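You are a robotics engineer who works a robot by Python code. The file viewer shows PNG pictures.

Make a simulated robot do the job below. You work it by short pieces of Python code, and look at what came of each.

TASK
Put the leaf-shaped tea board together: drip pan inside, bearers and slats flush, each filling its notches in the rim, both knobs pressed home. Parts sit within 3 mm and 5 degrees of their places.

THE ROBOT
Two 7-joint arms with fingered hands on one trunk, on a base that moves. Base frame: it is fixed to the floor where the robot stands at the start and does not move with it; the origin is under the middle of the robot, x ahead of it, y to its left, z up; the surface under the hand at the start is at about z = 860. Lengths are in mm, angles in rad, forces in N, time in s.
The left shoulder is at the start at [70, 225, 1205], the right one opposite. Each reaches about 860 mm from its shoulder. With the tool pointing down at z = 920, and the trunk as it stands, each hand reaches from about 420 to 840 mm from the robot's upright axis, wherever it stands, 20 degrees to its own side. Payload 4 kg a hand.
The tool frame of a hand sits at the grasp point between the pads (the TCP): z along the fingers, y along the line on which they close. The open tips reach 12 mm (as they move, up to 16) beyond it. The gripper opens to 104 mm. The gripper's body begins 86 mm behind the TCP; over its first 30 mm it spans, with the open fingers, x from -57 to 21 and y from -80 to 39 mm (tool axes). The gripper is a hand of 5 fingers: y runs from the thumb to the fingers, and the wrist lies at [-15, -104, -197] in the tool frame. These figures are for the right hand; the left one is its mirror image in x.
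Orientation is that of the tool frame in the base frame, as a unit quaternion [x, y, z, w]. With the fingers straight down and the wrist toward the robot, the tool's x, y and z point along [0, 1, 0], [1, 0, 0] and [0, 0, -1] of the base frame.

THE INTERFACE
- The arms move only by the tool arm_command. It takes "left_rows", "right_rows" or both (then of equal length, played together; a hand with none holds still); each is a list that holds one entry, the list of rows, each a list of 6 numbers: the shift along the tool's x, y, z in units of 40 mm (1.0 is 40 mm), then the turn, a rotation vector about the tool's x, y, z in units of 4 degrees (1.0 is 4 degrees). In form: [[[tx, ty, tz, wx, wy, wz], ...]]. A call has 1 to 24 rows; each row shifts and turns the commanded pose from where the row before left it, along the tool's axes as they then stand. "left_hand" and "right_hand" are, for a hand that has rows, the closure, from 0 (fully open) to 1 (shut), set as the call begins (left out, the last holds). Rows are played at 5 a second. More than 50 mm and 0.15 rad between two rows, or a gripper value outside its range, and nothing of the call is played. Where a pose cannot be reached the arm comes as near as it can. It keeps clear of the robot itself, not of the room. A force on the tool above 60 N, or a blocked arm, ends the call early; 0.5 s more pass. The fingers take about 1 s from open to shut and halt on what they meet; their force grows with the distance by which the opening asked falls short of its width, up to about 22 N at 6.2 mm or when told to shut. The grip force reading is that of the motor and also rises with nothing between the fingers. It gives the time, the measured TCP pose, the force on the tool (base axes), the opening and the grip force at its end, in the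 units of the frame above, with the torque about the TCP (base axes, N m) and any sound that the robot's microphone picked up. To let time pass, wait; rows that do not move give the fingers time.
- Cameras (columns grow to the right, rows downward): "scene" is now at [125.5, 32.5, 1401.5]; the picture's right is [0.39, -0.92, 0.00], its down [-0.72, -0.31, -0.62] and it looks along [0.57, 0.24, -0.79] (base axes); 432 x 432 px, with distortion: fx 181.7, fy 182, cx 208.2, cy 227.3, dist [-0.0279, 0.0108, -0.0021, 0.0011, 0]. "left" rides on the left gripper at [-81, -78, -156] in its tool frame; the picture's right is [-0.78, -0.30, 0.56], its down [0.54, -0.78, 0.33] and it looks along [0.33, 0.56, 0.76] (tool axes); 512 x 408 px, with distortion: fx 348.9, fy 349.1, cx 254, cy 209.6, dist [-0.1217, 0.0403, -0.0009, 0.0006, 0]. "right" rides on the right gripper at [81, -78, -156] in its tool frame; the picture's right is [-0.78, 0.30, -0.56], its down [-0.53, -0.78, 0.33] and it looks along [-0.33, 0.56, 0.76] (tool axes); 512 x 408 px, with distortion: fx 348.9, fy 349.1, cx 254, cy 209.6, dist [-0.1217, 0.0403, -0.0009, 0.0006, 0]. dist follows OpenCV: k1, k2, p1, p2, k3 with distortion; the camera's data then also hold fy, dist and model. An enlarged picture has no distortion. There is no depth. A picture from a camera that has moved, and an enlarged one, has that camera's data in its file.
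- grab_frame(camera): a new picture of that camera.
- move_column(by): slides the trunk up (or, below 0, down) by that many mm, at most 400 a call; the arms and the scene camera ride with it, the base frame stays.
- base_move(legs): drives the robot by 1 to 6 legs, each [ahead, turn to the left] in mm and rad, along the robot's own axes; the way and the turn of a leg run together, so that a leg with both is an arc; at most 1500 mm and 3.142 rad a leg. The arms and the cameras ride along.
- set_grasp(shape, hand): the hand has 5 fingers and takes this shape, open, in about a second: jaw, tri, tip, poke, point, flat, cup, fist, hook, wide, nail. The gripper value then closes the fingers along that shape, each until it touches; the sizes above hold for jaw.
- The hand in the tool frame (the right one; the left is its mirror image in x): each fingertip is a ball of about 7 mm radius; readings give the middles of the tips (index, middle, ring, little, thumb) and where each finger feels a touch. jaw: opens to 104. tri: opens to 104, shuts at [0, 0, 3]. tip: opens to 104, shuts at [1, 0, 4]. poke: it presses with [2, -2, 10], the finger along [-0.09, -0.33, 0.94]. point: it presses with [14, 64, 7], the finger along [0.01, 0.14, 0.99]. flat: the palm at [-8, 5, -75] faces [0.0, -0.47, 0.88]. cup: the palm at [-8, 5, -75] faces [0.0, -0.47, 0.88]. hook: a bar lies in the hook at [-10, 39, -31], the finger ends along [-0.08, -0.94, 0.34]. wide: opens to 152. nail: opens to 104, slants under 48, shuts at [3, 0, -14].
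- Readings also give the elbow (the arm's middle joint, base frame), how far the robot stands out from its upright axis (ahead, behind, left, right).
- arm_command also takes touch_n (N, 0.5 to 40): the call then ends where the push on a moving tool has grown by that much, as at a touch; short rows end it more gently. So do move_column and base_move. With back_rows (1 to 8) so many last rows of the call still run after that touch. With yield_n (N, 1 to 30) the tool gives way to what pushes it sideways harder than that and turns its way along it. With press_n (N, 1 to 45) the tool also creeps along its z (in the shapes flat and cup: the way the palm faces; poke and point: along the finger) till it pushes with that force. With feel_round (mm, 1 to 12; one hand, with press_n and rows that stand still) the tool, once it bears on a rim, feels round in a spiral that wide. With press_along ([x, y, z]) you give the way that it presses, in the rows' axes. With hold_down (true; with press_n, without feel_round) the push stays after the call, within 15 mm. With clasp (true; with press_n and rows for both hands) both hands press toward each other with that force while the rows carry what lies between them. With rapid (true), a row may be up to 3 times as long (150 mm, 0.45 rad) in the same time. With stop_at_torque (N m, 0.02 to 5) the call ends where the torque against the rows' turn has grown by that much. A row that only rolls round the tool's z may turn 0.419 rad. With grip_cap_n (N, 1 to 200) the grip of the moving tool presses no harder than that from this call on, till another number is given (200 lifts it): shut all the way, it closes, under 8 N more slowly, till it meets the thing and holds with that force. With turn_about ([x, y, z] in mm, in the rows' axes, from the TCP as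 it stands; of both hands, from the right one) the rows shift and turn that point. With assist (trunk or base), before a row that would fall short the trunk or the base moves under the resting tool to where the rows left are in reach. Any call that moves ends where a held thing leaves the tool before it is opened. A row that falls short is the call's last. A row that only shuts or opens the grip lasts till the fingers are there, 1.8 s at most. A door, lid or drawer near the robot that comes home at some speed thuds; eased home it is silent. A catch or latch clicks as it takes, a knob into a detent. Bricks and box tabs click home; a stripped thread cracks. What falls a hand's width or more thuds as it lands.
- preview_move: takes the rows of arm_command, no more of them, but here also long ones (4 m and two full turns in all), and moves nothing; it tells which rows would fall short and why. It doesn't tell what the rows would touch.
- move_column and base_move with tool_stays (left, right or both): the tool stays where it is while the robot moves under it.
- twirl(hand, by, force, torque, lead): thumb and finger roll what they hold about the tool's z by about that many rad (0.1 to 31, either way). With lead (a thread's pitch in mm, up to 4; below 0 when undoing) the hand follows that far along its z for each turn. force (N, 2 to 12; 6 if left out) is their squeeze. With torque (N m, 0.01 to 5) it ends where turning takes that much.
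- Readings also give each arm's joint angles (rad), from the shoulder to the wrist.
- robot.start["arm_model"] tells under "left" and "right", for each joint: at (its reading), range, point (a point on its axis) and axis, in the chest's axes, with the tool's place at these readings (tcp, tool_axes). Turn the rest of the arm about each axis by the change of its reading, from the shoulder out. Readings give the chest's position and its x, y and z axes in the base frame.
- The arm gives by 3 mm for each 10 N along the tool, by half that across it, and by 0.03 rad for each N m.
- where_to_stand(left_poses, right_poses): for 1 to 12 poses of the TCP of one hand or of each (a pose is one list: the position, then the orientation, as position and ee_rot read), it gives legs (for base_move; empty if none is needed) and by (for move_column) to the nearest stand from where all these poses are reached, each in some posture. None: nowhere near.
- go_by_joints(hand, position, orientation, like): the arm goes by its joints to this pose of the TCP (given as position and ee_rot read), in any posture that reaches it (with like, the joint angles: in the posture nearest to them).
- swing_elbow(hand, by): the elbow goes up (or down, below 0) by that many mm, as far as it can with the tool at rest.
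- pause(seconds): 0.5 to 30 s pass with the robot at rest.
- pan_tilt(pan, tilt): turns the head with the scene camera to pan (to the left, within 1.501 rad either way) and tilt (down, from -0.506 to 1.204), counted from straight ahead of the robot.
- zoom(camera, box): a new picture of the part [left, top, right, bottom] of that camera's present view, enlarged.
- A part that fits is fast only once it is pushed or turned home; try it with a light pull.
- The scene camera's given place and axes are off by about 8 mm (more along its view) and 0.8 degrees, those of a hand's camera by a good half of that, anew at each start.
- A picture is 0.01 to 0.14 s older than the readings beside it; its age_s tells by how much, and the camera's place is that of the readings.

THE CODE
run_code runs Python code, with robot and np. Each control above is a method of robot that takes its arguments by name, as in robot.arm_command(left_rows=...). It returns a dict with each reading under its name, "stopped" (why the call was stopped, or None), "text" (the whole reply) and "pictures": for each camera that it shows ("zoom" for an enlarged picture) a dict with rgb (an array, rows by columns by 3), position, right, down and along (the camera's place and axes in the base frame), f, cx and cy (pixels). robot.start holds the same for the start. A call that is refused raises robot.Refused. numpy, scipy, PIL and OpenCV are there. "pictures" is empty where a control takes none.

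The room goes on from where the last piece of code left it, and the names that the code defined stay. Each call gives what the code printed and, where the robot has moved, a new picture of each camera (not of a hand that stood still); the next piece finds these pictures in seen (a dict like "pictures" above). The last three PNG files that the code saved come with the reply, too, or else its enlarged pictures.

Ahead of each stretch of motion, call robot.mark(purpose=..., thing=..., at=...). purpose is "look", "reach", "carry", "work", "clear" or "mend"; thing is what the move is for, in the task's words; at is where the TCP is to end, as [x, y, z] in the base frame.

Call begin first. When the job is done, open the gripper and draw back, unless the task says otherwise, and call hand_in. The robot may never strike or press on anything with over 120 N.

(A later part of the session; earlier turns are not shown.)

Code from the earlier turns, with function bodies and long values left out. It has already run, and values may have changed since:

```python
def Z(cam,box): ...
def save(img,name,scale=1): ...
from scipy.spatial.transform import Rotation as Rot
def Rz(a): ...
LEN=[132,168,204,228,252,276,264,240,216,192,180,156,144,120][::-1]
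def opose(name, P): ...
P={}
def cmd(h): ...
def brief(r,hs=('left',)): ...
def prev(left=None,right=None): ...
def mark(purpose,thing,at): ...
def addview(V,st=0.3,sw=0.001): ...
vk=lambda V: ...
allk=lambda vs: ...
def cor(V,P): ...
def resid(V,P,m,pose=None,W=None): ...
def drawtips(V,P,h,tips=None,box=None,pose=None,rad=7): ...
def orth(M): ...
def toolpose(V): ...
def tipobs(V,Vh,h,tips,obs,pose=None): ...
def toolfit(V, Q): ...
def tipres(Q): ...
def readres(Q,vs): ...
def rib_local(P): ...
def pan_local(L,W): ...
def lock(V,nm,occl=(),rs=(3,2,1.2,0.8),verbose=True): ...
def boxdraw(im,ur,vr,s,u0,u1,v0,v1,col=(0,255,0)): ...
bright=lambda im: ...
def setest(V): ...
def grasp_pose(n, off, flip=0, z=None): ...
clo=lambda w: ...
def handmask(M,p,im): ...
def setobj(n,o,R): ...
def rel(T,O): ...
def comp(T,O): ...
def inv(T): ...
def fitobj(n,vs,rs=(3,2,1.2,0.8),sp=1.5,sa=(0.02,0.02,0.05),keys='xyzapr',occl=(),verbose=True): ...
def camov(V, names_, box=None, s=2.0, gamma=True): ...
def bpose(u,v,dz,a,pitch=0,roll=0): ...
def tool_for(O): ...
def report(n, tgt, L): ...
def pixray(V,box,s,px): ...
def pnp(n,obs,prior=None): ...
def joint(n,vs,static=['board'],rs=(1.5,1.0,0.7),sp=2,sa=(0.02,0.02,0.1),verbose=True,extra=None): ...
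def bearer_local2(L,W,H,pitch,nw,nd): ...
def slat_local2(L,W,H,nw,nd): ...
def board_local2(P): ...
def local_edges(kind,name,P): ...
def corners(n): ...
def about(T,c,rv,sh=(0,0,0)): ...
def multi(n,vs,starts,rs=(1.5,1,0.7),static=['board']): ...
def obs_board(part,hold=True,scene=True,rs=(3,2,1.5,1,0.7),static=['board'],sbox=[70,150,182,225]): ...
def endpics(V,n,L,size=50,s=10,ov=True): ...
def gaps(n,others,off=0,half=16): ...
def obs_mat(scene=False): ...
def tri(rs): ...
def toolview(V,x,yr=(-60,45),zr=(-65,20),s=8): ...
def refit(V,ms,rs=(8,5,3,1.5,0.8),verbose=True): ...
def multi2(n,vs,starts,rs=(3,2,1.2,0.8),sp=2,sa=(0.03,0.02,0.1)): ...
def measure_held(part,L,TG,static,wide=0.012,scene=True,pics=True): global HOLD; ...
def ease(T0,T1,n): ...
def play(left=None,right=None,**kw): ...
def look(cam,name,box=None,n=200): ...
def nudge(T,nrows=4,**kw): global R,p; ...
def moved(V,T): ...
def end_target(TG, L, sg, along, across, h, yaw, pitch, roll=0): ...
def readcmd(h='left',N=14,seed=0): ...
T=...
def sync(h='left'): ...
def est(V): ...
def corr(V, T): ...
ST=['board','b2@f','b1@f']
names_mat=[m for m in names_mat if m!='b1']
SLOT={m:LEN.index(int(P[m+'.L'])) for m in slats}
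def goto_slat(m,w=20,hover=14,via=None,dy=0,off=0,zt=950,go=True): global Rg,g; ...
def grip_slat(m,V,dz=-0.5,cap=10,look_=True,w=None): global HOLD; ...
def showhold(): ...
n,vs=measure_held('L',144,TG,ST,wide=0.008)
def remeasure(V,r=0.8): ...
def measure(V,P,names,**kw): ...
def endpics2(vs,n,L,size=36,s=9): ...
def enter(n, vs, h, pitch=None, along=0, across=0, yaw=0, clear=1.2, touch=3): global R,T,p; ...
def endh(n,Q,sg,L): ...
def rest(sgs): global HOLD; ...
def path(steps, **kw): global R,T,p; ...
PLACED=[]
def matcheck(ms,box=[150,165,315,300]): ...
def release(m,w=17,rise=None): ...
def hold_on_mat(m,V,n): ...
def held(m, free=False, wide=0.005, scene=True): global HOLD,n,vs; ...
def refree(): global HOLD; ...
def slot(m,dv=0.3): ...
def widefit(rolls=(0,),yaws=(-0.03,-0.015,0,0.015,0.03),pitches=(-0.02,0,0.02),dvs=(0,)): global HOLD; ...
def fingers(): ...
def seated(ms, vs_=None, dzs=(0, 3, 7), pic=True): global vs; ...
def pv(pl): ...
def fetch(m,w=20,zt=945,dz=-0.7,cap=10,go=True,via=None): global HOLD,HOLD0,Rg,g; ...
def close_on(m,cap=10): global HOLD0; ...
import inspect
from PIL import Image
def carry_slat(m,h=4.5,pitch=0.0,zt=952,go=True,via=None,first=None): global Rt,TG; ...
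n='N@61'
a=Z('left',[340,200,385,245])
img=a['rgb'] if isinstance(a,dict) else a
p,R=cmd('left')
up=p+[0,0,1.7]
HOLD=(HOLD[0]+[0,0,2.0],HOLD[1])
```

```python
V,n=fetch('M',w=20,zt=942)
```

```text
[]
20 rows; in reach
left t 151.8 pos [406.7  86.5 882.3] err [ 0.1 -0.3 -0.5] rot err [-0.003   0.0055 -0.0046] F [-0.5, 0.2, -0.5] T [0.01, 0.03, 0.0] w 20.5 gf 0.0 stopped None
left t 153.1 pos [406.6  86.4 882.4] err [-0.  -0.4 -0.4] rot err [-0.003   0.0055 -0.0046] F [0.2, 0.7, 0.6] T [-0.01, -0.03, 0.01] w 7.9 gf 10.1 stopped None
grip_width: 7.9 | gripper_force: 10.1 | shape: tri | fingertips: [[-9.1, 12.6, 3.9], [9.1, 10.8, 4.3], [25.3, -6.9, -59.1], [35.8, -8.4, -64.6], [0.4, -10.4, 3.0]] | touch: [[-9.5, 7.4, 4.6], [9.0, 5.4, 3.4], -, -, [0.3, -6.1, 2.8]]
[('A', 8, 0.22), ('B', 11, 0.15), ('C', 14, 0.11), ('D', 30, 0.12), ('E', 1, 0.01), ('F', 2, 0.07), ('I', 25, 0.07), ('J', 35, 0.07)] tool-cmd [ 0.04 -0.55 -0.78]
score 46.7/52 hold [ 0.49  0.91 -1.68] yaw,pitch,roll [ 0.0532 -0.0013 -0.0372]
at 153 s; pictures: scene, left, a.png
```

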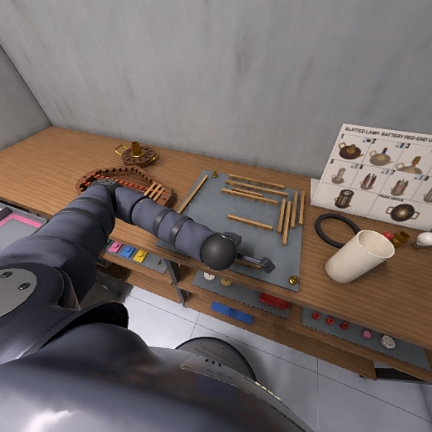

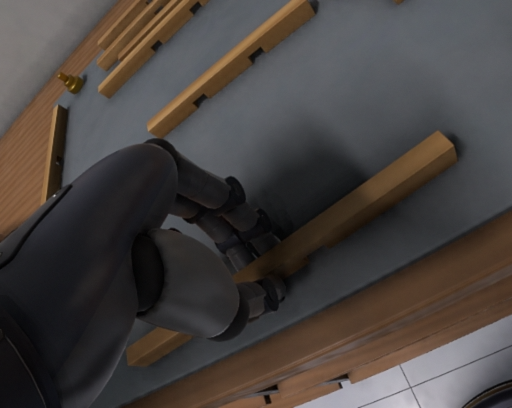

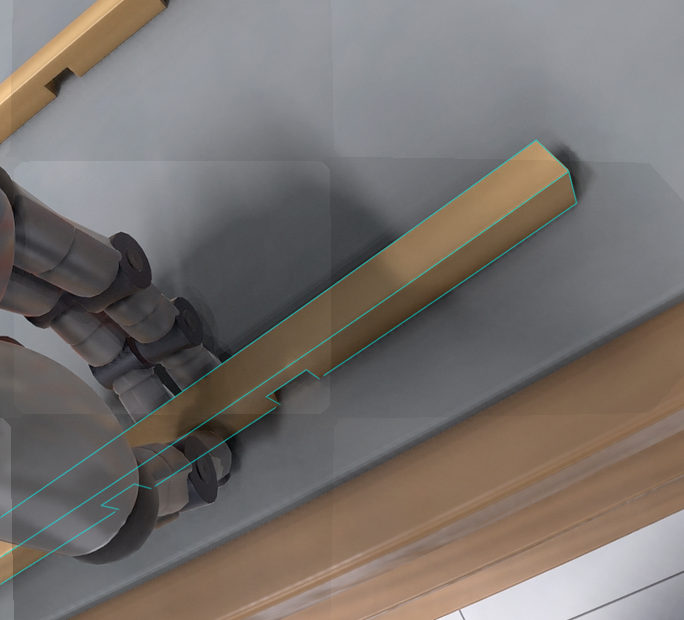

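```python
r=carry_slat('M',h=6,pitch=0.0,zt=945)
if r is not None: e=held('M')
```

```text
20 rows; in reach
left t 157.6 pos [523.1 704.6 924.2] err [ 0.6 -0.6 -0.7] rot err [0.005  0.0007 0.0031] F [0.2, -0.4, -0.4] T [0.0, 0.01, -0.02] w 7.8 gf 9.7 stopped None
left_fingertips: [[-8.0, 10.6, 3.0], [7.7, 10.0, 3.6], [24.2, -3.9, -65.5], [37.4, -6.8, -70.3], [1.8, -12.2, 2.6]]
left_touch: [[-8.3, 5.2, 2.6], [7.9, 5.2, 4.2], -, -, [0.6, -6.9, 2.8]] [1.257, 1.175, -1.367, 1.016, 0.82, -1.363, 1.531]
M@65 score 101/140 [('l65', 53, 0.05), ('s65', 96, 0.1)] sd yaw 0.0014 pitch 0.0014
 -x end (along, across, bottom height) [0.97 4.76 1.8 ]  +x end [ 0.66 -5.82  7.23]  yaw,pitch,roll [-0.0464 -0.0238  0.0342]
 hold vs grasp [ 0.31 -1.   -0.34] [-0.05   -0.0239  0.0298] tool-cmd [ 1.29 -0.09 -1.6 ] [0.0045 0.0001 0.0037]
at 158 s; pictures: scene, left, a.png
```

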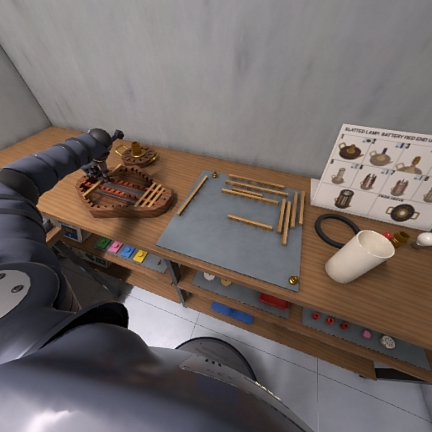

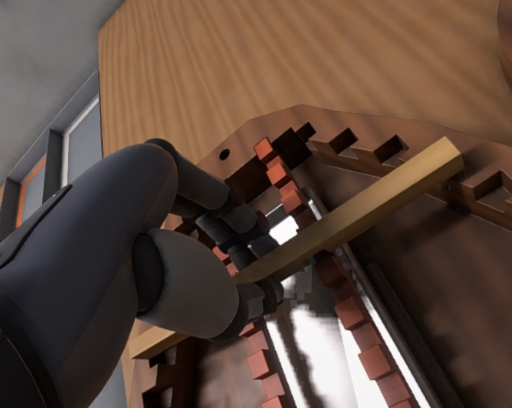

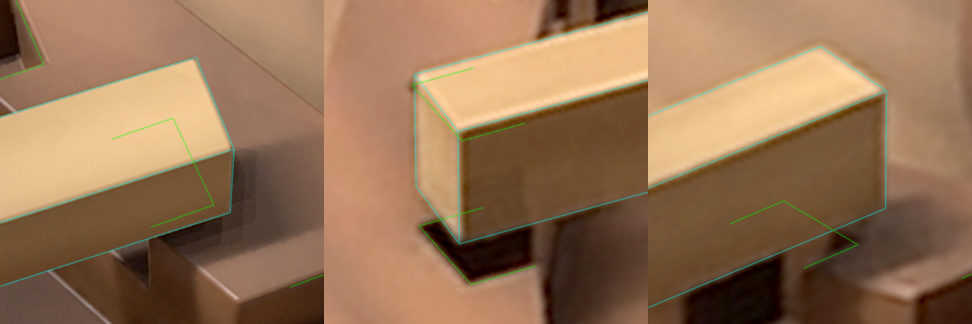

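```python
def slot(m,dv=0.1): return bpose(0,(SLOT[m]-6.5)*26+dv,0,0)
TG=slot('M'); Rt=TG[1]
def line(hn,hf,along=0,across=0,yaw=0,N=3,lift=0.0,**kw):
    # bring the held slat into line with its notches: underside hn (near end) and hf (far end) above the rim
    global p,R,T
    L=P[n.split('@')[0]+'.L']; Rn=Rot.from_euler('ZYX',[yaw,(hn-hf)/L,0]).as_matrix()
    T=tool_for(comp(TG,(np.array([along,across,(hn+hf)/2])-Rn@np.array([0,0,-P['H']]),Rn)))
    p,R=est(vs[0]); C=corr(vs[0],T)
    pl=ease(cmd('left'),C,N)
    if lift: pl=[(q[0]+[0,0,lift*np.sin(np.pi*(j+1)/len(pl))],q[1]) for j,q in enumerate(pl)]
    r=play(pl,**kw)
    if r['stopped']: sync()
    return r
r=line(3.6,1.2,along=-0.2)
e=held('M'); moved(vs[0],T)
```

```text
left t 158.7 pos [522.8 704.5 921. ] err [ 0.9 -1.4 -1.8] rot err [-0.0056 -0.0016  0.0037] F [-0.1, 0.4, 0.1] T [-0.01, -0.03, -0.01] w 7.8 gf 10.0 stopped None
M@66 score 101/141 [('l66', 54, 0.07), ('s66', 97, 0.1)] sd yaw 0.0014 pitch 0.0014
 -x end (along, across, bottom height) [-0.11 -0.56  4.43]  +x end [-0.13 -0.09  1.18]  yaw,pitch,roll [ 0.0021  0.0143 -0.0135]
 hold vs grasp [-0.08 -1.11 -0.88] [-0.0473 -0.0188  0.025 ] tool-cmd [ 1.02 -0.12 -1.72] [-0.0042 -0.0014  0.0032]
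moved [-0.8   0.79 -2.25] [-0.0423  0.0339  0.0456] asked [-0.54  0.81 -2.13] [-0.0334  0.0351  0.0462]
at 159 s; pictures: scene, a.png
```

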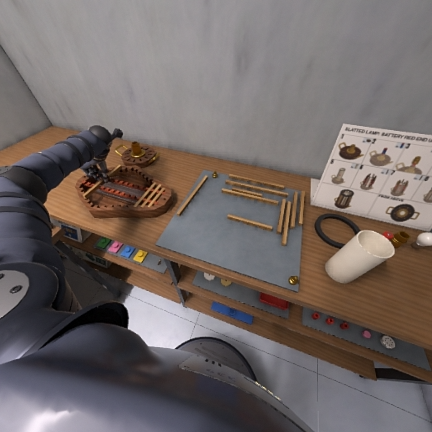

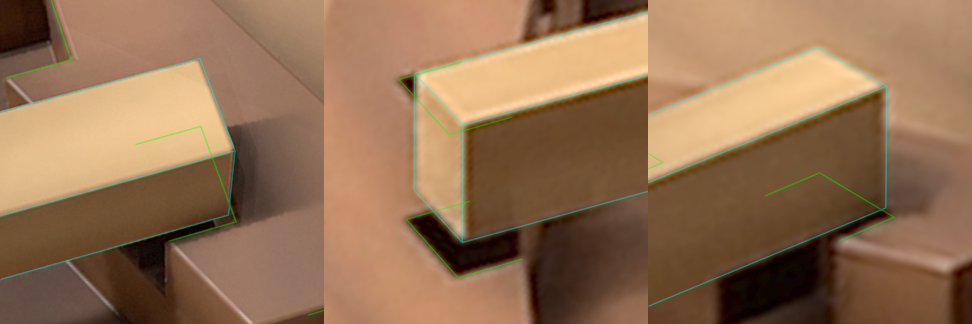

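```python
r=path([(0,0.1,-1.5,-0.0005,0),(0,0.25,-3.0,-0.002,0),(0.05,0.3,-3.8,-0.0024,-0.003),(0.05,0.3,-5.0,-0.0024,-0.009),(0.05,0.3,-6.5,-0.0024,-0.013)],touch_n=2.5)
e=held('M'); moved(vs[0],T)
```

```text
left t 160.1 pos [522.1 708.  914.6] err [ 0.3  1.8 -1.7] rot err [-0.0002  0.0076  0.004 ] F [-0.5, -0.8, 0.1] T [0.01, -0.01, 0.01] w 7.9 gf 10.0 stopped None
M@67 score 99/140 [('l67', 53, 0.06), ('s67', 95, 0.09)] sd yaw 0.0013 pitch 0.0013
 -x end (along, across, bottom height) [ 0.23 -0.23 -2.63]  +x end [ 0.22  0.24 -4.52]  yaw,pitch,roll [ 0.002   0.0083 -0.0102]
 hold vs grasp [-0.27 -1.18 -1.02] [-0.0468 -0.0201  0.0248] tool-cmd [ 1.13 -0.07 -1.73] [-0.0012  0.007   0.0049]
moved [ 0.07  0.35 -6.52] [ 0.0034 -0.0048 -0.0006] asked [-0.02  0.3  -6.49] [ 0.     -0.013  -0.0024]
at 160 s; pictures: scene, left, a.png
```

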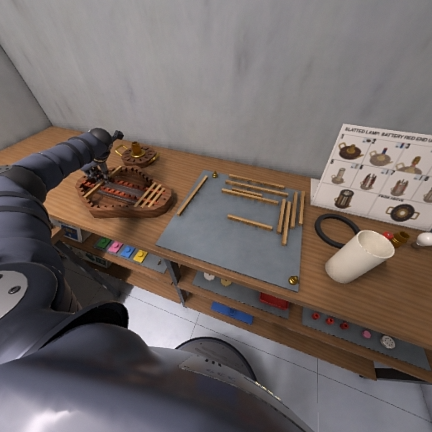

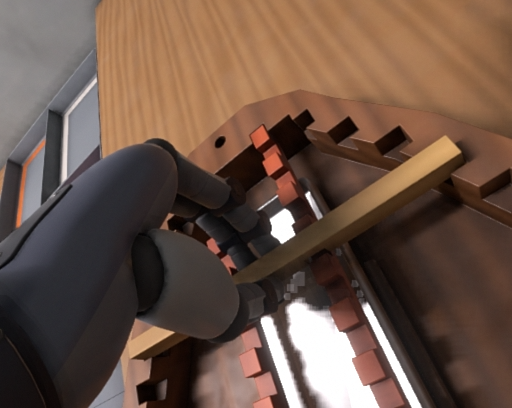

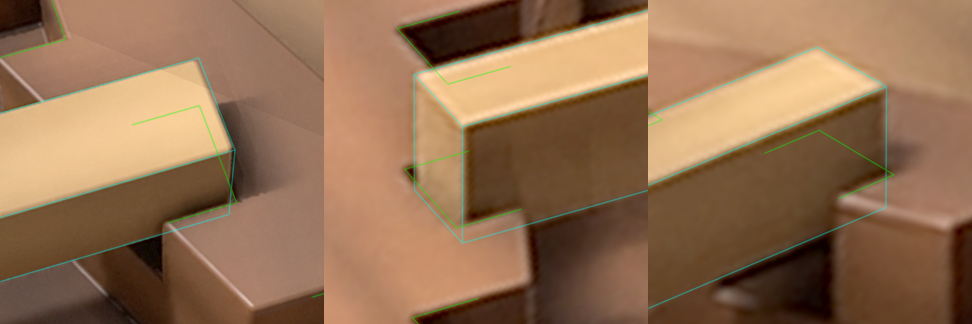

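```python
r=path([(-0.2,-0.05,-2.5,-0.001,-0.005),(-0.25,-0.1,-5,-0.0015,-0.007),(-0.25,-0.1,-8,-0.0015,-0.007),(-0.25,-0.1,-10.3,-0.0015,-0.007),(-0.25,-0.1,-11.4,-0.0015,-0.007)],touch_n=3)
if not r['stopped']:
    release('M',17); o=seated(['M'],dzs=(0,2,5))
else: e=held('M')
```

```text
left t 161.3 pos [522.4 705.  905.4] err [ 0.9 -1.1  0.5] rot err [-0.0044  0.0005 -0.0025] F [0.2, 0.2, -0.9] T [-0.04, 0.03, 0.03] w 7.9 gf 9.9 stopped None
left t 162.6 pos [522.5 705.  905.1] err [ 1.  -1.1  0.2] rot err [-0.0024  0.0025 -0.0005] F [-0.8, 0.1, -0.9] T [-0.03, -0.02, 0.03] w 15.3 gf 0.0 stopped None
M score 61/76 top at near end [-0.1  0.1  0.3] far end [-0.1  0.1  0.2]
at 163 s; pictures: scene, left, a.png
```

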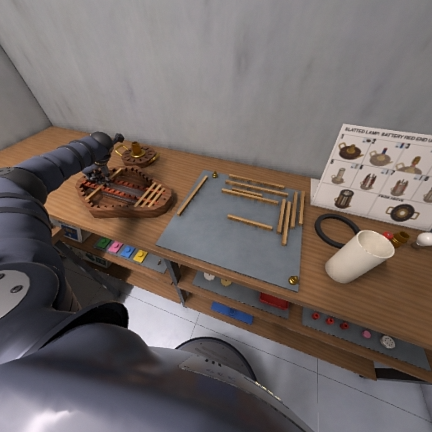

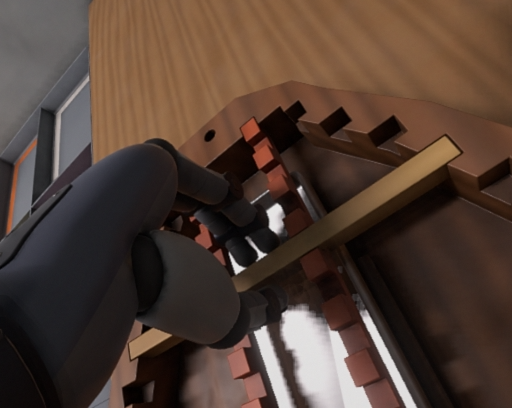

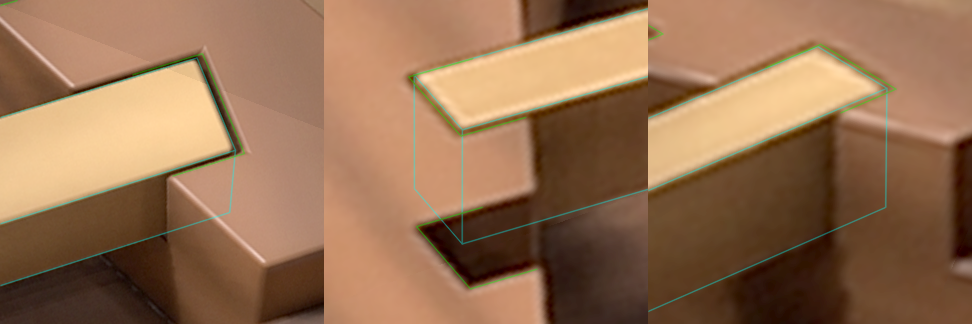

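```python
print(np.round(opose('J',P)[0],1),P['J.a'])
V,n=fetch('J',w=20,zt=945)
```

```text
[581.7  73.1 883.7] -1.538222812237631
[]
23 rows; in reach
left t 167.6 pos [581.3  72.4 883.4] err [ 0.1 -0.8  0.6] rot err [0.0014 0.0014 0.0014] F [-1.5, 0.3, 0.5] T [-0.05, 0.01, 0.0] w 18.3 gf 0.0 stopped None
left t 169.1 pos [581.3  72.4 883.3] err [ 0.1 -0.8  0.5] rot err [0.0014 0.0014 0.0014] F [0.6, -0.1, 0.4] T [-0.06, 0.0, 0.05] w 7.0 gf 9.7 stopped None
grip_width: 7.0 | gripper_force: 9.7 | shape: tri | fingertips: [[-9.5, 9.4, 4.3], [8.6, 11.1, 4.8], [24.1, -7.0, -61.3], [35.9, -7.5, -67.3], [-0.1, -11.6, 2.5]] | touch: [[-8.7, 4.9, 4.7], [7.5, 6.1, 3.3], -, -, [0.3, -6.0, 3.4]]
[('A', 39, 0.08), ('B', 29, 0.04), ('C', 9, 0.11), ('D', 21, 0.12), ('E', 34, 0.03), ('F', 32, 0.04), ('G', 20, 0.1), ('H', 5, 0.07)] tool-cmd [ 0.16 -0.82 -0.41]
score 28.5/34 hold [ 0.43  0.43 -1.31] yaw,pitch,roll [-0.0284 -0.0028 -0.0263]
at 169 s; pictures: scene, left, a.png
```

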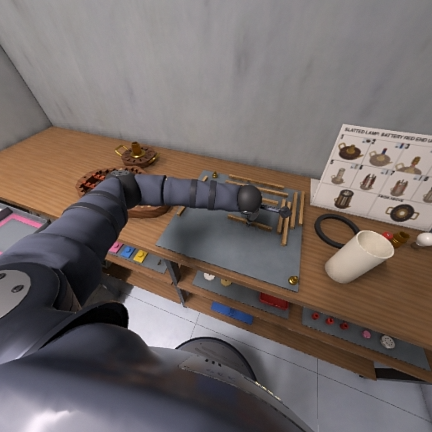

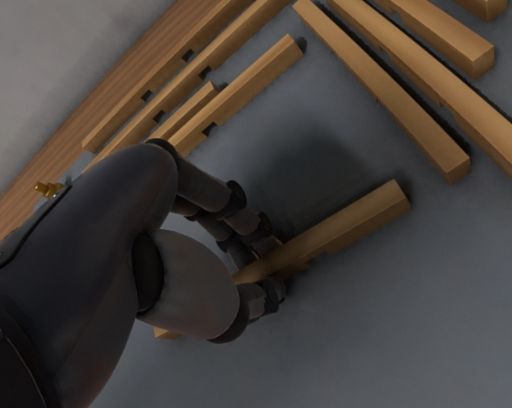

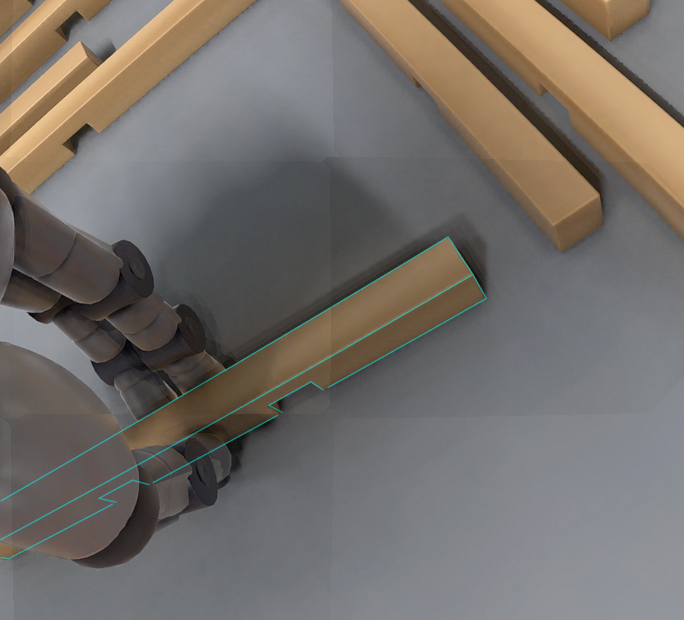

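```python
VJ=V
def relax():
    global HOLD
    y,p_,r_=Rot.from_matrix(HOLD[1]).as_euler('ZYX') 
    return y,p_,r_
print(np.round(HOLD[1],3))
r=carry_slat('J',h=5.5,pitch=0.005,zt=945)
if r is not None: e=held('J')
```

```text
[[-1.    -0.028  0.002]
 [-0.028  0.999  0.026]
 [-0.003  0.026 -1.   ]]
22 rows; in reach
left t 174.2 pos [519.  757.5 924.3] err [-0.6  0.1 -0.5] rot err [-0.0021 -0.0022  0.0017] F [-0.2, -0.2, 0.0] T [0.03, -0.02, -0.02] w 7.0 gf 10.4 stopped None
left_fingertips: [[-9.5, 9.4, 4.3], [8.8, 10.9, 4.2], [24.7, -4.0, -65.8], [36.8, -5.3, -71.2], [-0.1, -11.6, 2.5]]
left_touch: [[-7.6, 4.7, 4.2], [9.1, 6.0, 2.6], -, -, [0.5, -5.9, 3.1]] [1.285, 1.063, -1.337, 0.656, 0.836, -1.274, 1.379]
J@70 score 78/111 [('l70', 35, 0.03), ('s70', 76, 0.1)] sd yaw 0.0023 pitch 0.0019
 -x end (along, across, bottom height) [ 0.36 -0.92  8.81]  +x end [ 0.23 -0.42  2.25]  yaw,pitch,roll [ 0.003   0.0391 -0.0073]
 hold vs grasp [-0.75 -0.53 -1.35] [-0.0001  0.035  -0.0067] tool-cmd [ 0.62 -0.11 -1.12] [-0.0006 -0.0009  0.0031]
at 174 s; pictures: scene, left, a.png
```

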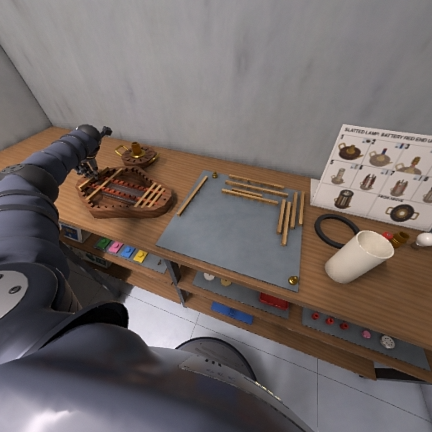

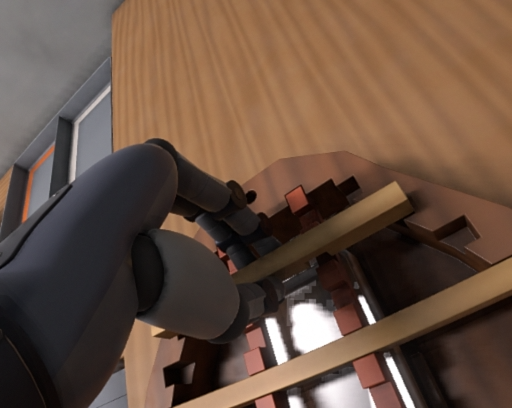

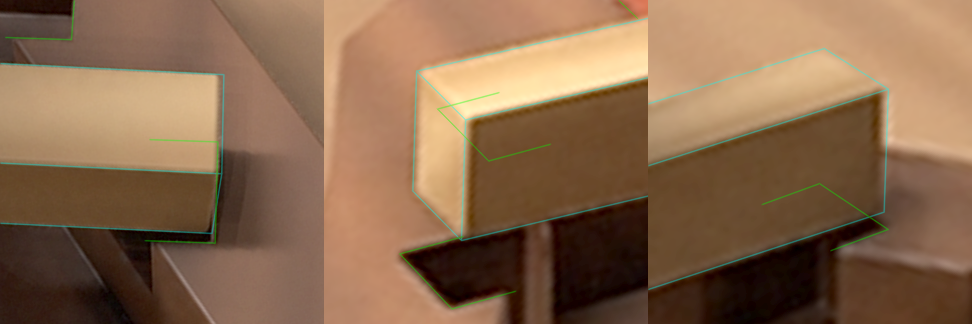

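```python
r=line(3.6,1.2,along=-0.2,N=2)
e=held('J'); moved(vs[0],T)
```

```text
left t 174.9 pos [518.8 758.7 919.4] err [ 0.   0.8 -2.3] rot err [0.002  0.0006 0.0066] F [1.0, -0.7, -0.4] T [0.0, 0.04, -0.01] w 7.0 gf 9.8 stopped None
J@71 score 75/109 [('l71', 35, 0.03), ('s71', 74, 0.1)] sd yaw 0.0025 pitch 0.0020
 -x end (along, across, bottom height) [ 0.01 -0.47  3.29]  +x end [-0.04  0.9  -0.21]  yaw,pitch,roll [ 0.0081  0.0209 -0.0018]
 hold vs grasp [-0.78 -0.39 -0.84] [ 0.0041  0.0401 -0.0116] tool-cmd [ 0.86 -0.   -1.47] [0.0024 0.0007 0.007 ]
moved [-0.56  0.67 -3.47] [ 0.0106 -0.0233  0.0006] asked [-0.81  0.58 -3.12] [ 0.0074 -0.0248 -0.0032]
at 175 s; pictures: scene, left, a.png
```

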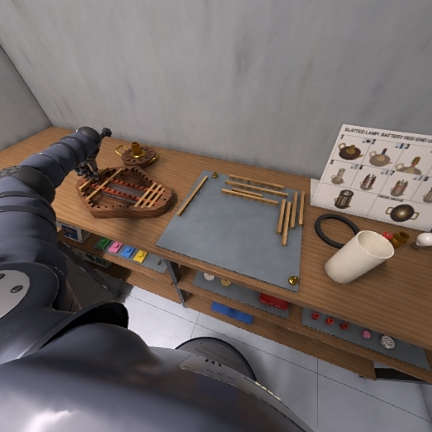

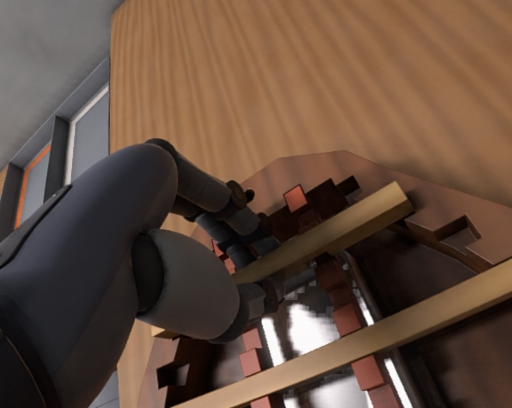

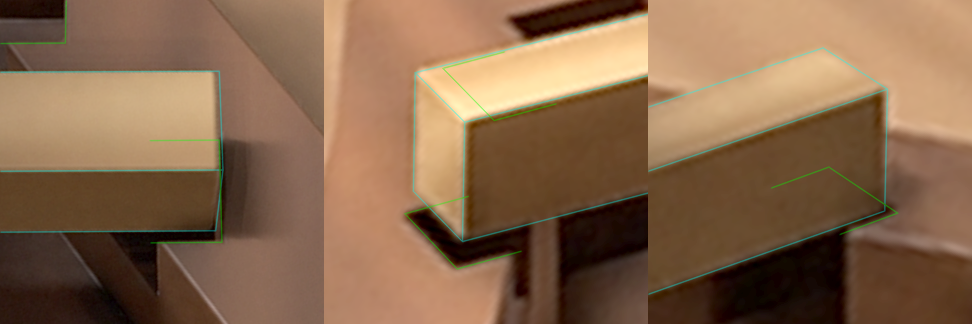

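```python
r=path([(0,-0.1,0.2,-0.006,0),(0,-0.1,-1.0,-0.006,0),(0,-0.1,-2.2,-0.006,0)],touch_n=2.5)
e=held('J'); moved(vs[0],T)
```

```text
left t 175.9 pos [518.1 757.4 917.9] err [-0.7 -0.4 -1.6] rot err [0.002  0.0028 0.0026] F [0.3, -0.2, -0.2] T [0.01, -0.01, -0.01] w 7.0 gf 10.1 stopped None
J@72 score 73/109 [('l72', 35, 0.05), ('s72', 73, 0.12)] sd yaw 0.0028 pitch 0.0022
 -x end (along, across, bottom height) [-0.8   0.26  0.96]  +x end [-0.83 -0.01 -2.31]  yaw,pitch,roll [-0.0016  0.0195  0.0046]
 hold vs grasp [-0.48 -0.43 -0.88] [ 0.0036  0.0378 -0.0054] tool-cmd [ 0.34 -0.07 -1.52] [0.0027 0.0016 0.0037]
moved [-0.53 -0.14 -2.25] [ 0.0003  0.0009 -0.0093] asked [ 0.  -0.1 -2.2] [ 0.    -0.    -0.006]
at 176 s; pictures: scene, a.png
```

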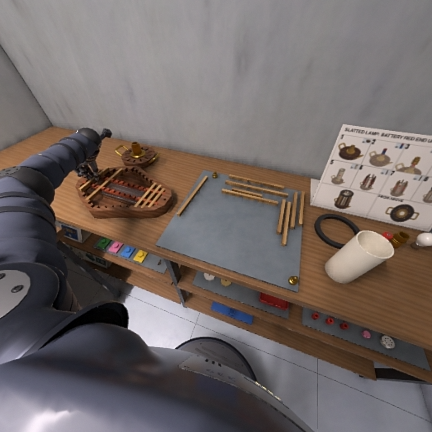

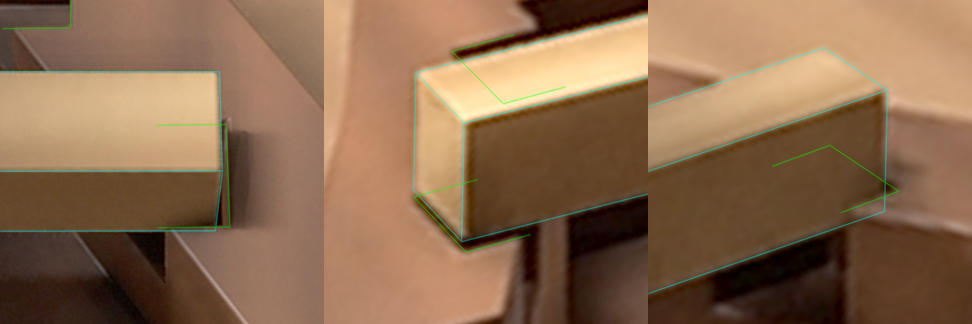

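```python
r=path([(0.85,-0.1,-0.1,0.001,0),(0.9,-0.1,-1.2,0.001,-0.008),(0.9,-0.1,-2.8,0.001,-0.017),(0.85,-0.1,-5.5,0.001,-0.019),(0.85,-0.1,-8.5,0.001,-0.019),(0.85,-0.1,-11.5,0.001,-0.019),(0.85,-0.1,-14.0,0.001,-0.019)],touch_n=3)
e=held('J'); moved(vs[0],T)
```

```text
left t 177.7 pos [519.8 758.8 903.8] err [ 0.3  1.1 -1.7] rot err [-0.0002 -0.0003  0.0012] F [-0.4, 0.3, 0.4] T [-0.03, -0.02, 0.01] w 6.9 gf 9.9 stopped None
J@73 score 75/104 [('l73', 34, 0.06), ('s73', 70, 0.1)] sd yaw 0.0023 pitch 0.0020
 -x end (along, across, bottom height) [  0.09  -0.25 -15.29]  +x end [  0.08   0.4  -14.13]  yaw,pitch,roll [ 0.0039 -0.0069 -0.0053]
 hold vs grasp [-0.4  -0.3  -0.75] [ 0.0092  0.0323 -0.0134] tool-cmd [ 0.25 -0.01 -1.42] [ 0.0009 -0.0003  0.0027]
moved [  0.62  -0.03 -13.91] [-0.0018 -0.0207 -0.0001] asked [  0.74  -0.1  -14.  ] [ 0.    -0.019  0.001]
at 178 s; pictures: scene, left, a.png
```

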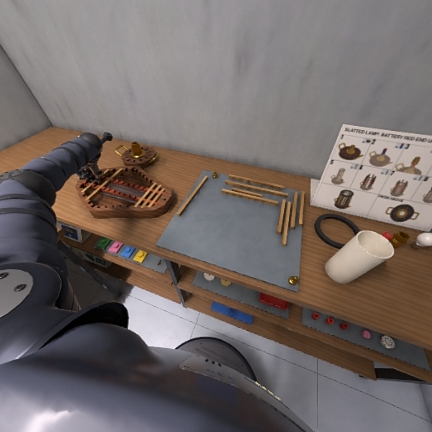

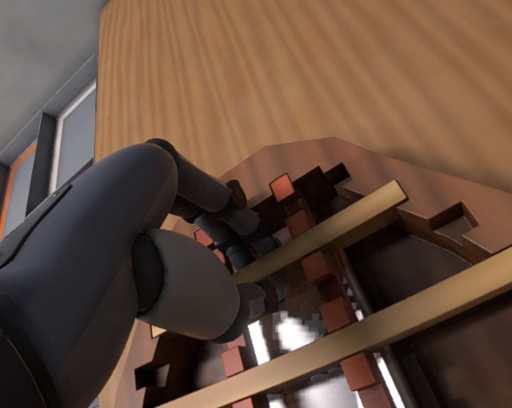

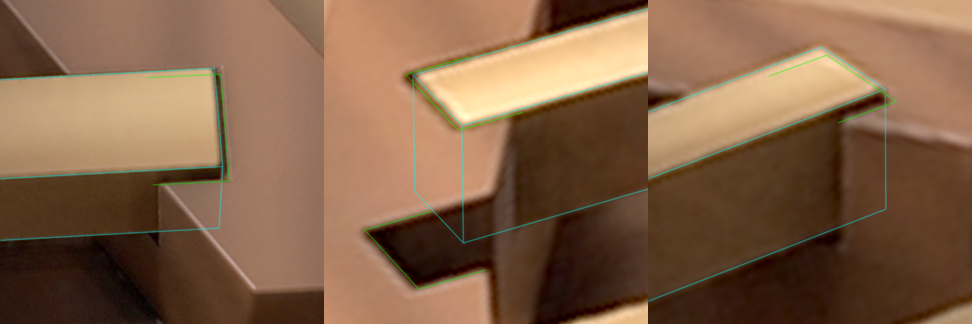

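```python
release('J',17); o=seated(['J'],dzs=(0,2,5),pic=False)
if max(abs(x[2]) for x in o['J'])<0.9:
    V,n=fetch('I',w=20,zt=945)
```

```text
left t 179.0 pos [519.9 758.7 904.2] err [ 0.4  1.  -1.3] rot err [-0.0002 -0.0003  0.0012] F [-0.5, -0.5, -0.5] T [0.01, -0.01, 0.0] w 15.7 gf 0.1 stopped None
J score 47/61 top at near end [-0.1  0.  -0.1] far end [-0.1  0.1  0.1]
[]
18 rows; in reach
left t 183.0 pos [638.2 333.2 881.9] err [-0.1 -1.1 -0.9] rot err [ 0.004  -0.004   0.0028] F [0.2, 0.3, -0.1] T [-0.01, 0.04, 0.02] w 20.9 gf 0.0 stopped None
left t 184.3 pos [638.3 333.4 881.8] err [-0.  -0.9 -1. ] rot err [ 0.004  -0.004   0.0028] F [0.2, 0.4, -0.5] T [-0.01, -0.02, 0.03] w 8.9 gf 10.0 stopped None
grip_width: 8.9 | gripper_force: 10.0 | shape: tri | fingertips: [[-9.1, 10.6, 4.7], [9.6, 12.3, 2.7], [24.9, -6.5, -58.5], [36.0, -7.4, -64.7], [0.1, -11.1, 3.2]] | touch: [[-8.8, 5.8, 3.7], [9.5, 7.3, 2.7], -, -, [-0.3, -6.4, 3.2]]
[] tool-cmd [-0.46 -1.06 -0.93]
score 47.9/52 hold [-0.18  1.53 -1.82] yaw,pitch,roll [-0.0152  0.0024 -0.0511]
at 184 s; pictures: scene, left, a.png
```

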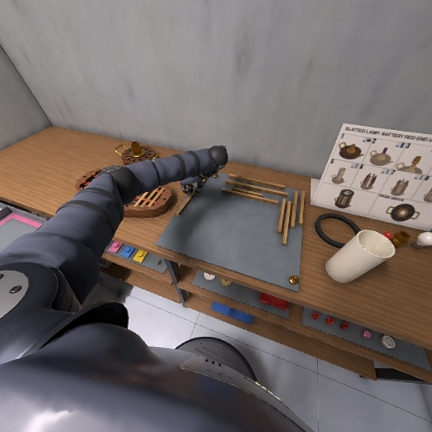

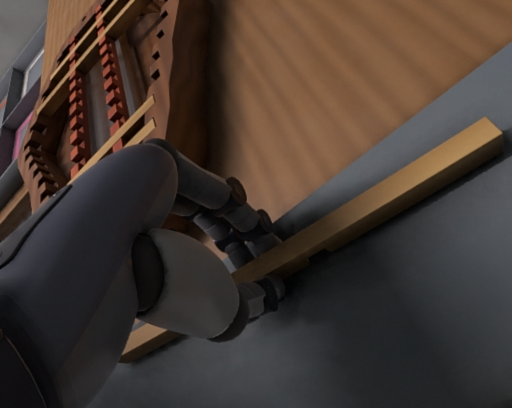

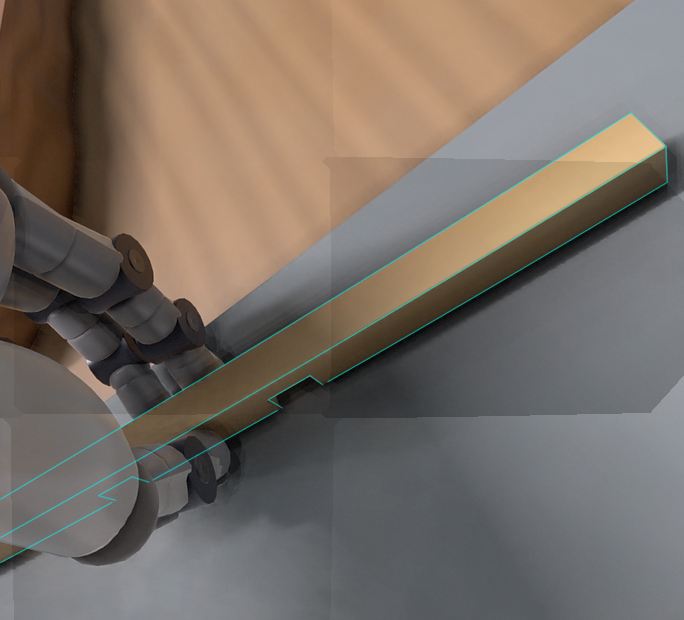

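```python
HOLD=(HOLD[0]+[0,-0.9,0],HOLD[1])
r=carry_slat('I',h=7,pitch=0.0,zt=945)
if r is not None: e=held('I')
```

```text
13 rows; in reach
left t 187.5 pos [527.3 627.1 924.7] err [ 1.2 -0.3 -1.1] rot err [ 0.0008 -0.0006  0.0009] F [-0.2, 0.7, 0.8] T [0.02, -0.02, -0.02] w 8.8 gf 9.7 stopped None
left_fingertips: [[-9.1, 10.6, 4.7], [9.6, 12.3, 2.7], [26.1, -3.5, -65.2], [36.5, -6.2, -71.7], [0.1, -11.1, 3.2]]
left_touch: [[-8.7, 6.7, 3.3], [9.1, 6.2, 3.6], -, -, [-0.3, -5.5, 2.4]] [1.25, 1.171, -1.377, 1.271, 0.798, -1.567, 1.785]
I@76 score 107/142 [('l76', 59, 0.07), ('s76', 101, 0.06)] sd yaw 0.0012 pitch 0.0014
 -x end (along, across, bottom height) [-0.41  0.18  6.68]  +x end [-0.41 -0.15  6.21]  yaw,pitch,roll [-0.0013  0.0018  0.0179]
 hold vs grasp [-0.08 -0.71 -1.1 ] [-0.0019  0.0039  0.0178] tool-cmd [ 0.08 -0.52 -1.46] [ 0.0002 -0.0021  0.0006]
at 188 s; pictures: scene, left, a.png
```

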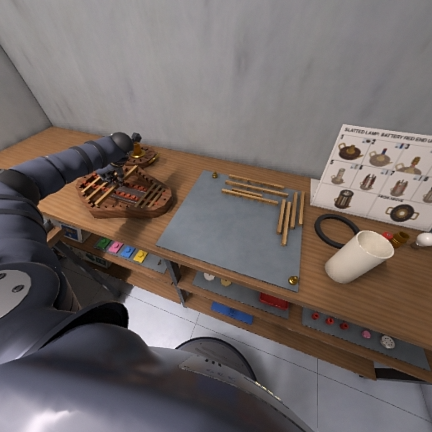

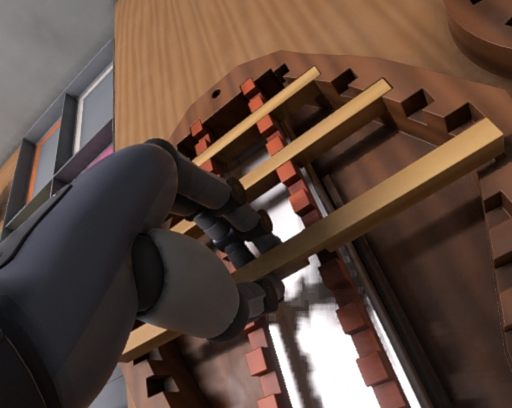

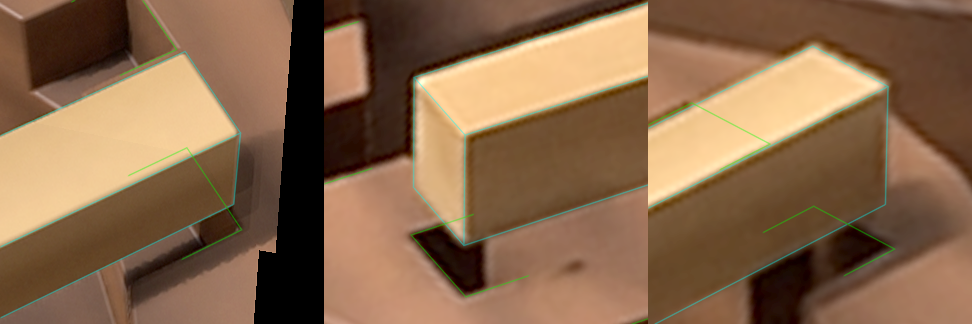

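```python
r=line(3.8,1.2,along=-0.2,N=2)
e=held('I'); moved(vs[0],T)
```

```text
left t 188.4 pos [527.1 627.5 920.4] err [ 0.7 -0.1 -1.4] rot err [-0.0031 -0.0004 -0.0023] F [-0.9, -0.7, 0.2] T [0.02, 0.02, -0.01] w 8.8 gf 10.3 stopped None
I@77 score 106/147 [('l77', 57, 0.08), ('s77', 101, 0.08)] sd yaw 0.0012 pitch 0.0013
 -x end (along, across, bottom height) [0.6  0.24 4.04]  +x end [ 0.59 -0.18  1.45]  yaw,pitch,roll [-0.0016  0.0098 -0.0017]
 hold vs grasp [-0.08 -0.6  -0.76] [-0.0023  0.0026  0.0186] tool-cmd [ 0.86 -0.55 -0.88] [-0.0022 -0.001  -0.0005]
moved [ 1.09  0.14 -3.35] [-0.0203  0.0093  0.0002] asked [ 0.31  0.21 -3.93] [-0.0179  0.0081  0.0014]
at 188 s; pictures: scene, left, a.png
```

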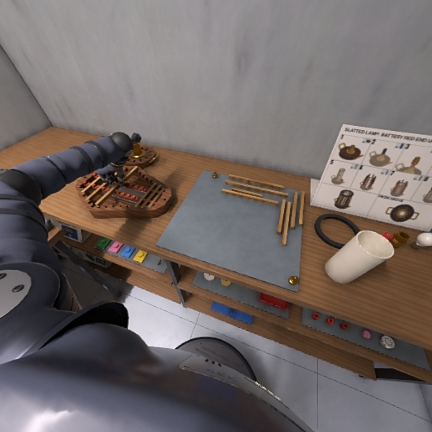

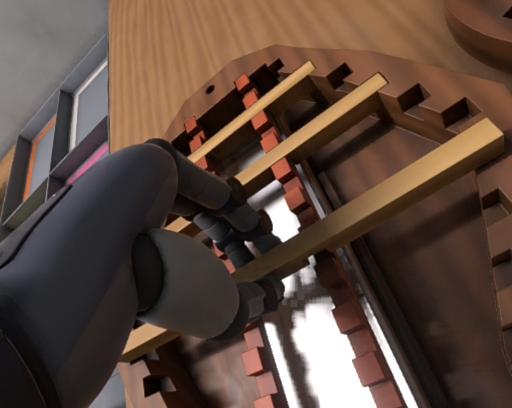

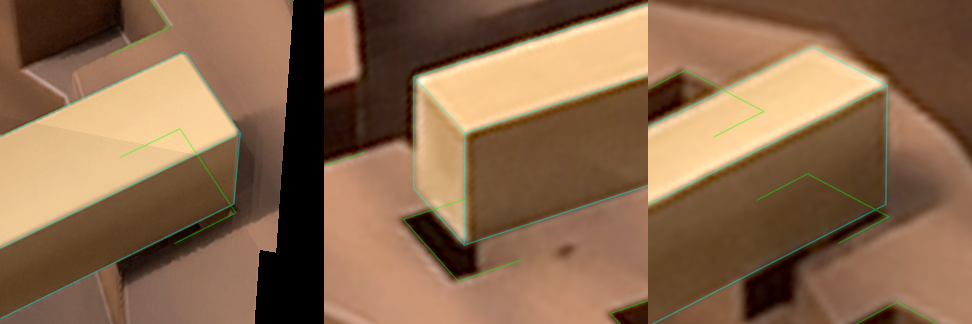

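```python
r=path([(-0.7,0.05,-0.7,0.0005,0),(-0.7,0.05,-2.2,0.0005,0),(-0.65,0.0,-3.7,0.001,-0.001),(-0.6,0.0,-5.2,0.001,-0.006),(-0.6,0,-6.7,0.001,-0.009)],touch_n=2.5)
e=held('I'); moved(vs[0],T)
```

```text
left t 189.6 pos [525.1 627.3 914.2] err [-0.6 -0.3 -0.9] rot err [-0.0012 -0.0013 -0.0034] F [0.9, -0.2, -0.3] T [0.01, 0.01, 0.02] w 8.8 gf 10.1 stopped None
I@78 score 106/141 [('l78', 57, 0.05), ('s78', 100, 0.07)] sd yaw 0.0012 pitch 0.0014
 -x end (along, across, bottom height) [-0.64 -0.53 -3.55]  +x end [-0.64  0.1  -3.3 ]  yaw,pitch,roll [ 0.0024 -0.001   0.0044]
 hold vs grasp [-0.08 -0.7  -0.97] [ 0.0019 -0.0004  0.0218] tool-cmd [ 0.16 -0.81 -0.55] [ 0.0005  0.0003 -0.0018]
moved [-1.37 -0.22 -6.38] [ 0.0028 -0.0078 -0.0003] asked [-0.65 -0.   -6.7 ] [-0.    -0.009  0.001]
at 190 s; pictures: scene, left, a.png
```

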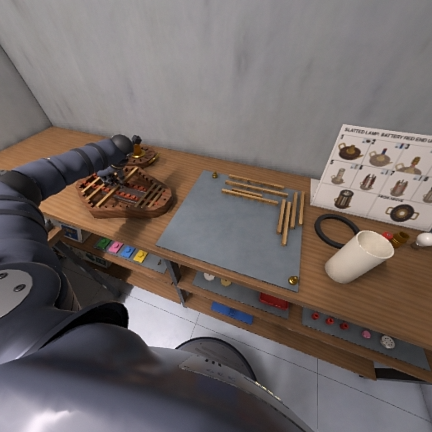

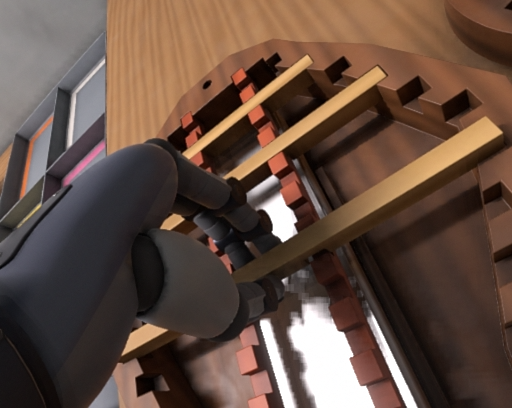

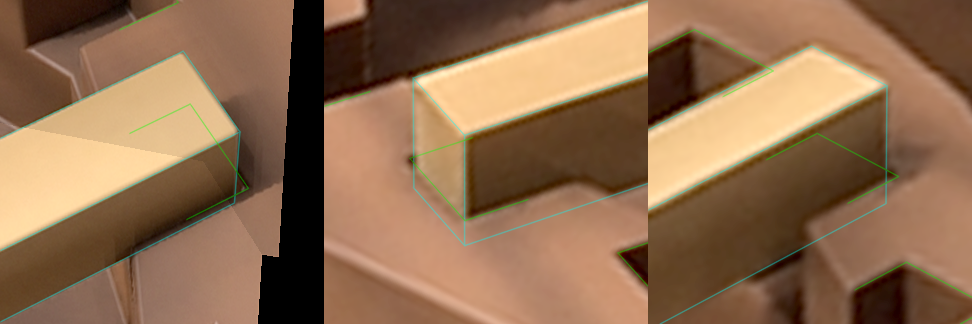

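```python
r=path([(0.4,0.15,-2.5,-0.001,0),(0.45,0.15,-5,-0.001,0),(0.45,0.15,-8,-0.001,0),(0.45,0.15,-10.4,-0.001,0),(0.45,0.15,-11.6,-0.001,0)],touch_n=3)
if not r['stopped']:
    release('I',17); o=seated(['I'],dzs=(0,2,5))
else: e=held('I')
print(names_mat)
for m in names_mat: print(m,np.round(opose(m,P)[0],1),round(P[m+'.a'],3),P[m+'.L'],gaps(m,names_mat))
```

```text
left t 191.0 pos [527.  628.1 904.1] err [0.9 0.4 0.6] rot err [ 0.0028 -0.0012 -0.0004] F [-0.4, 0.0, 0.1] T [0.01, -0.01, 0.0] w 8.1 gf 9.9 stopped None
left t 192.3 pos [526.9 628.2 903.7] err [0.8 0.5 0.2] rot err [-0.0014  0.0026 -0.0004] F [0.8, -0.1, -0.3] T [0.01, 0.01, -0.01] w 16.1 gf 0.1 stopped None
I score 58/74 top at near end [-0.   0.2 -0. ] far end [-0.   0.2 -0.1]
['A', 'B', 'C', 'D', 'E', 'F', 'G', 'H']
A [828.2 112.4 883.7] -1.508 252.0 [('B', -33.8, [-129.0, 147.0])]
B [783.3 100.6 883.7] -1.496 276.0 [('A', 33.6, [-134.0, 118.0]), ('C', -30.4, [-98.0, 34.0])]
C [739.  129.  883.7] -1.509 132.0 [('B', 30.0, [-107.0, 169.0]), ('D', -10.7, [-105.0, 135.0])]
D [717.5 112.5 883.7] -1.5 240.0 [('C', 10.5, [-81.0, 51.0])]
E [666.9 -31.8 883.7] 0.062 180.0 [('F', -10.0, [-135.0, 81.0]), ('G', -32.0, [-49.0, 155.0])]
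F [641.6 -55.4 883.7] 0.062 216.0 [('E', 10.0, [-63.0, 117.0]), ('G', -10.0, [-22.0, 182.0]), ('H', -37.4, [3.0, 195.0])]
G [722.7 -72.3 883.7] 0.063 204.0 [('E', 31.9, [-143.0, 37.0]), ('F', 9.9, [-188.0, 28.0]), ('H', -15.8, [-77.0, 115.0])]
H [743.9 -98.9 883.7] 0.058 192.0 [('F', 37.8, [-208.0, 8.0]), ('G', 15.9, [-122.0, 82.0])]
at 192 s; pictures: scene, left, a.png
```

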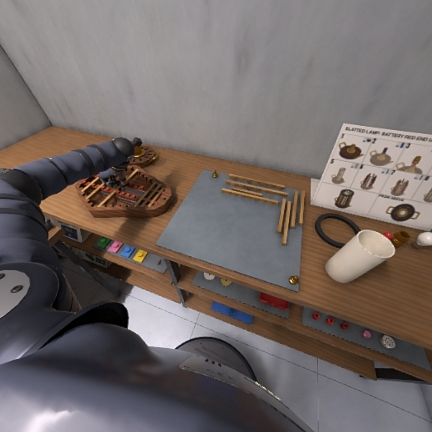

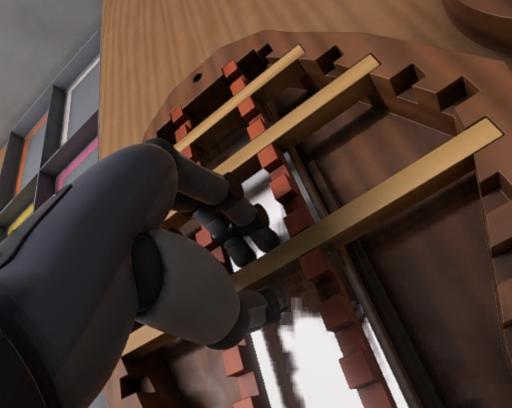

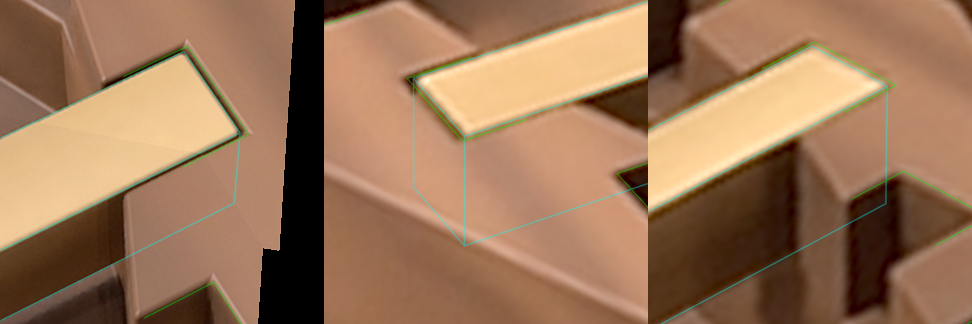

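```python
print(r['text'][-1500:])
Image.fromarray(np.zeros((8,8,3),np.uint8)).save('x.png')
```

```text
clock: 191.0
left_position: [527.0, 628.1, 904.1]
left_ee_rot: [-0.035, 0.999, 0.018, 0.002]
left_contact_force: [-0.4, 0.0, 0.1]
left_ft_torque: [0.01, -0.01, 0.0]
left_grip_width: 8.1
left_gripper_force: 9.9
left_shape: tri
left_fingertips: [[-9.1, 10.6, 4.7], [9.1, 10.6, 2.9], [26.1, -3.5, -65.2], [36.5, -6.2, -71.7], [0.1, -11.1, 3.2]]
left_touch: [[-9.4, 6.8, 4.2], [9.2, 5.4, 2.5], -, -, [-0.2, -6.4, 2.8]]
left_joint angles: [1.264, 1.159, -1.449, 1.239, 0.834, -1.511, 1.806]
left_elbow: [214.0, 520.1, 1153.9]
right_position: [384.7, -301.4, 1163.5]
right_ee_rot: [0.707, 0.707, -0.001, 0.0]
right_contact_force: [-0.4, -0.2, -0.1]
right_ft_torque: [0.0, -0.02, 0.02]
right_grip_width: 103.9
right_gripper_force: 0.1
right_shape: jaw
right_fingertips: [[5.9, 58.3, 3.4], [-11.6, 58.9, 3.5], [-27.8, 59.0, 0.1], [-42.9, 56.9, -18.5], [-0.2, -58.7, 2.6]]
right_joint angles: [1.806, 1.435, -1.129, 2.365, 1.559, -1.635, 0.916]
right_elbow: [128.8, -549.6, 1224.0]
left joints allow a turn about the tool's z of: [2.443, -0.873]
trunk travel left (down, up): [-696.0, 244.0]
robot x, y, heading: [0.0, -2.0, -0.006]
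stands out: [563.0, 270.0, 678.0, 619.0]
chest position: [-0.3, -0.3, 1198.4]
chest axes: [[1.0, 0.0, -0.0003], [0.0, 1.0, 0.0001], [0.0003, -0.0001, 1.0]]
head pan, tilt: [0.405, 0.904]
at 192 s; pictures: x.png
```

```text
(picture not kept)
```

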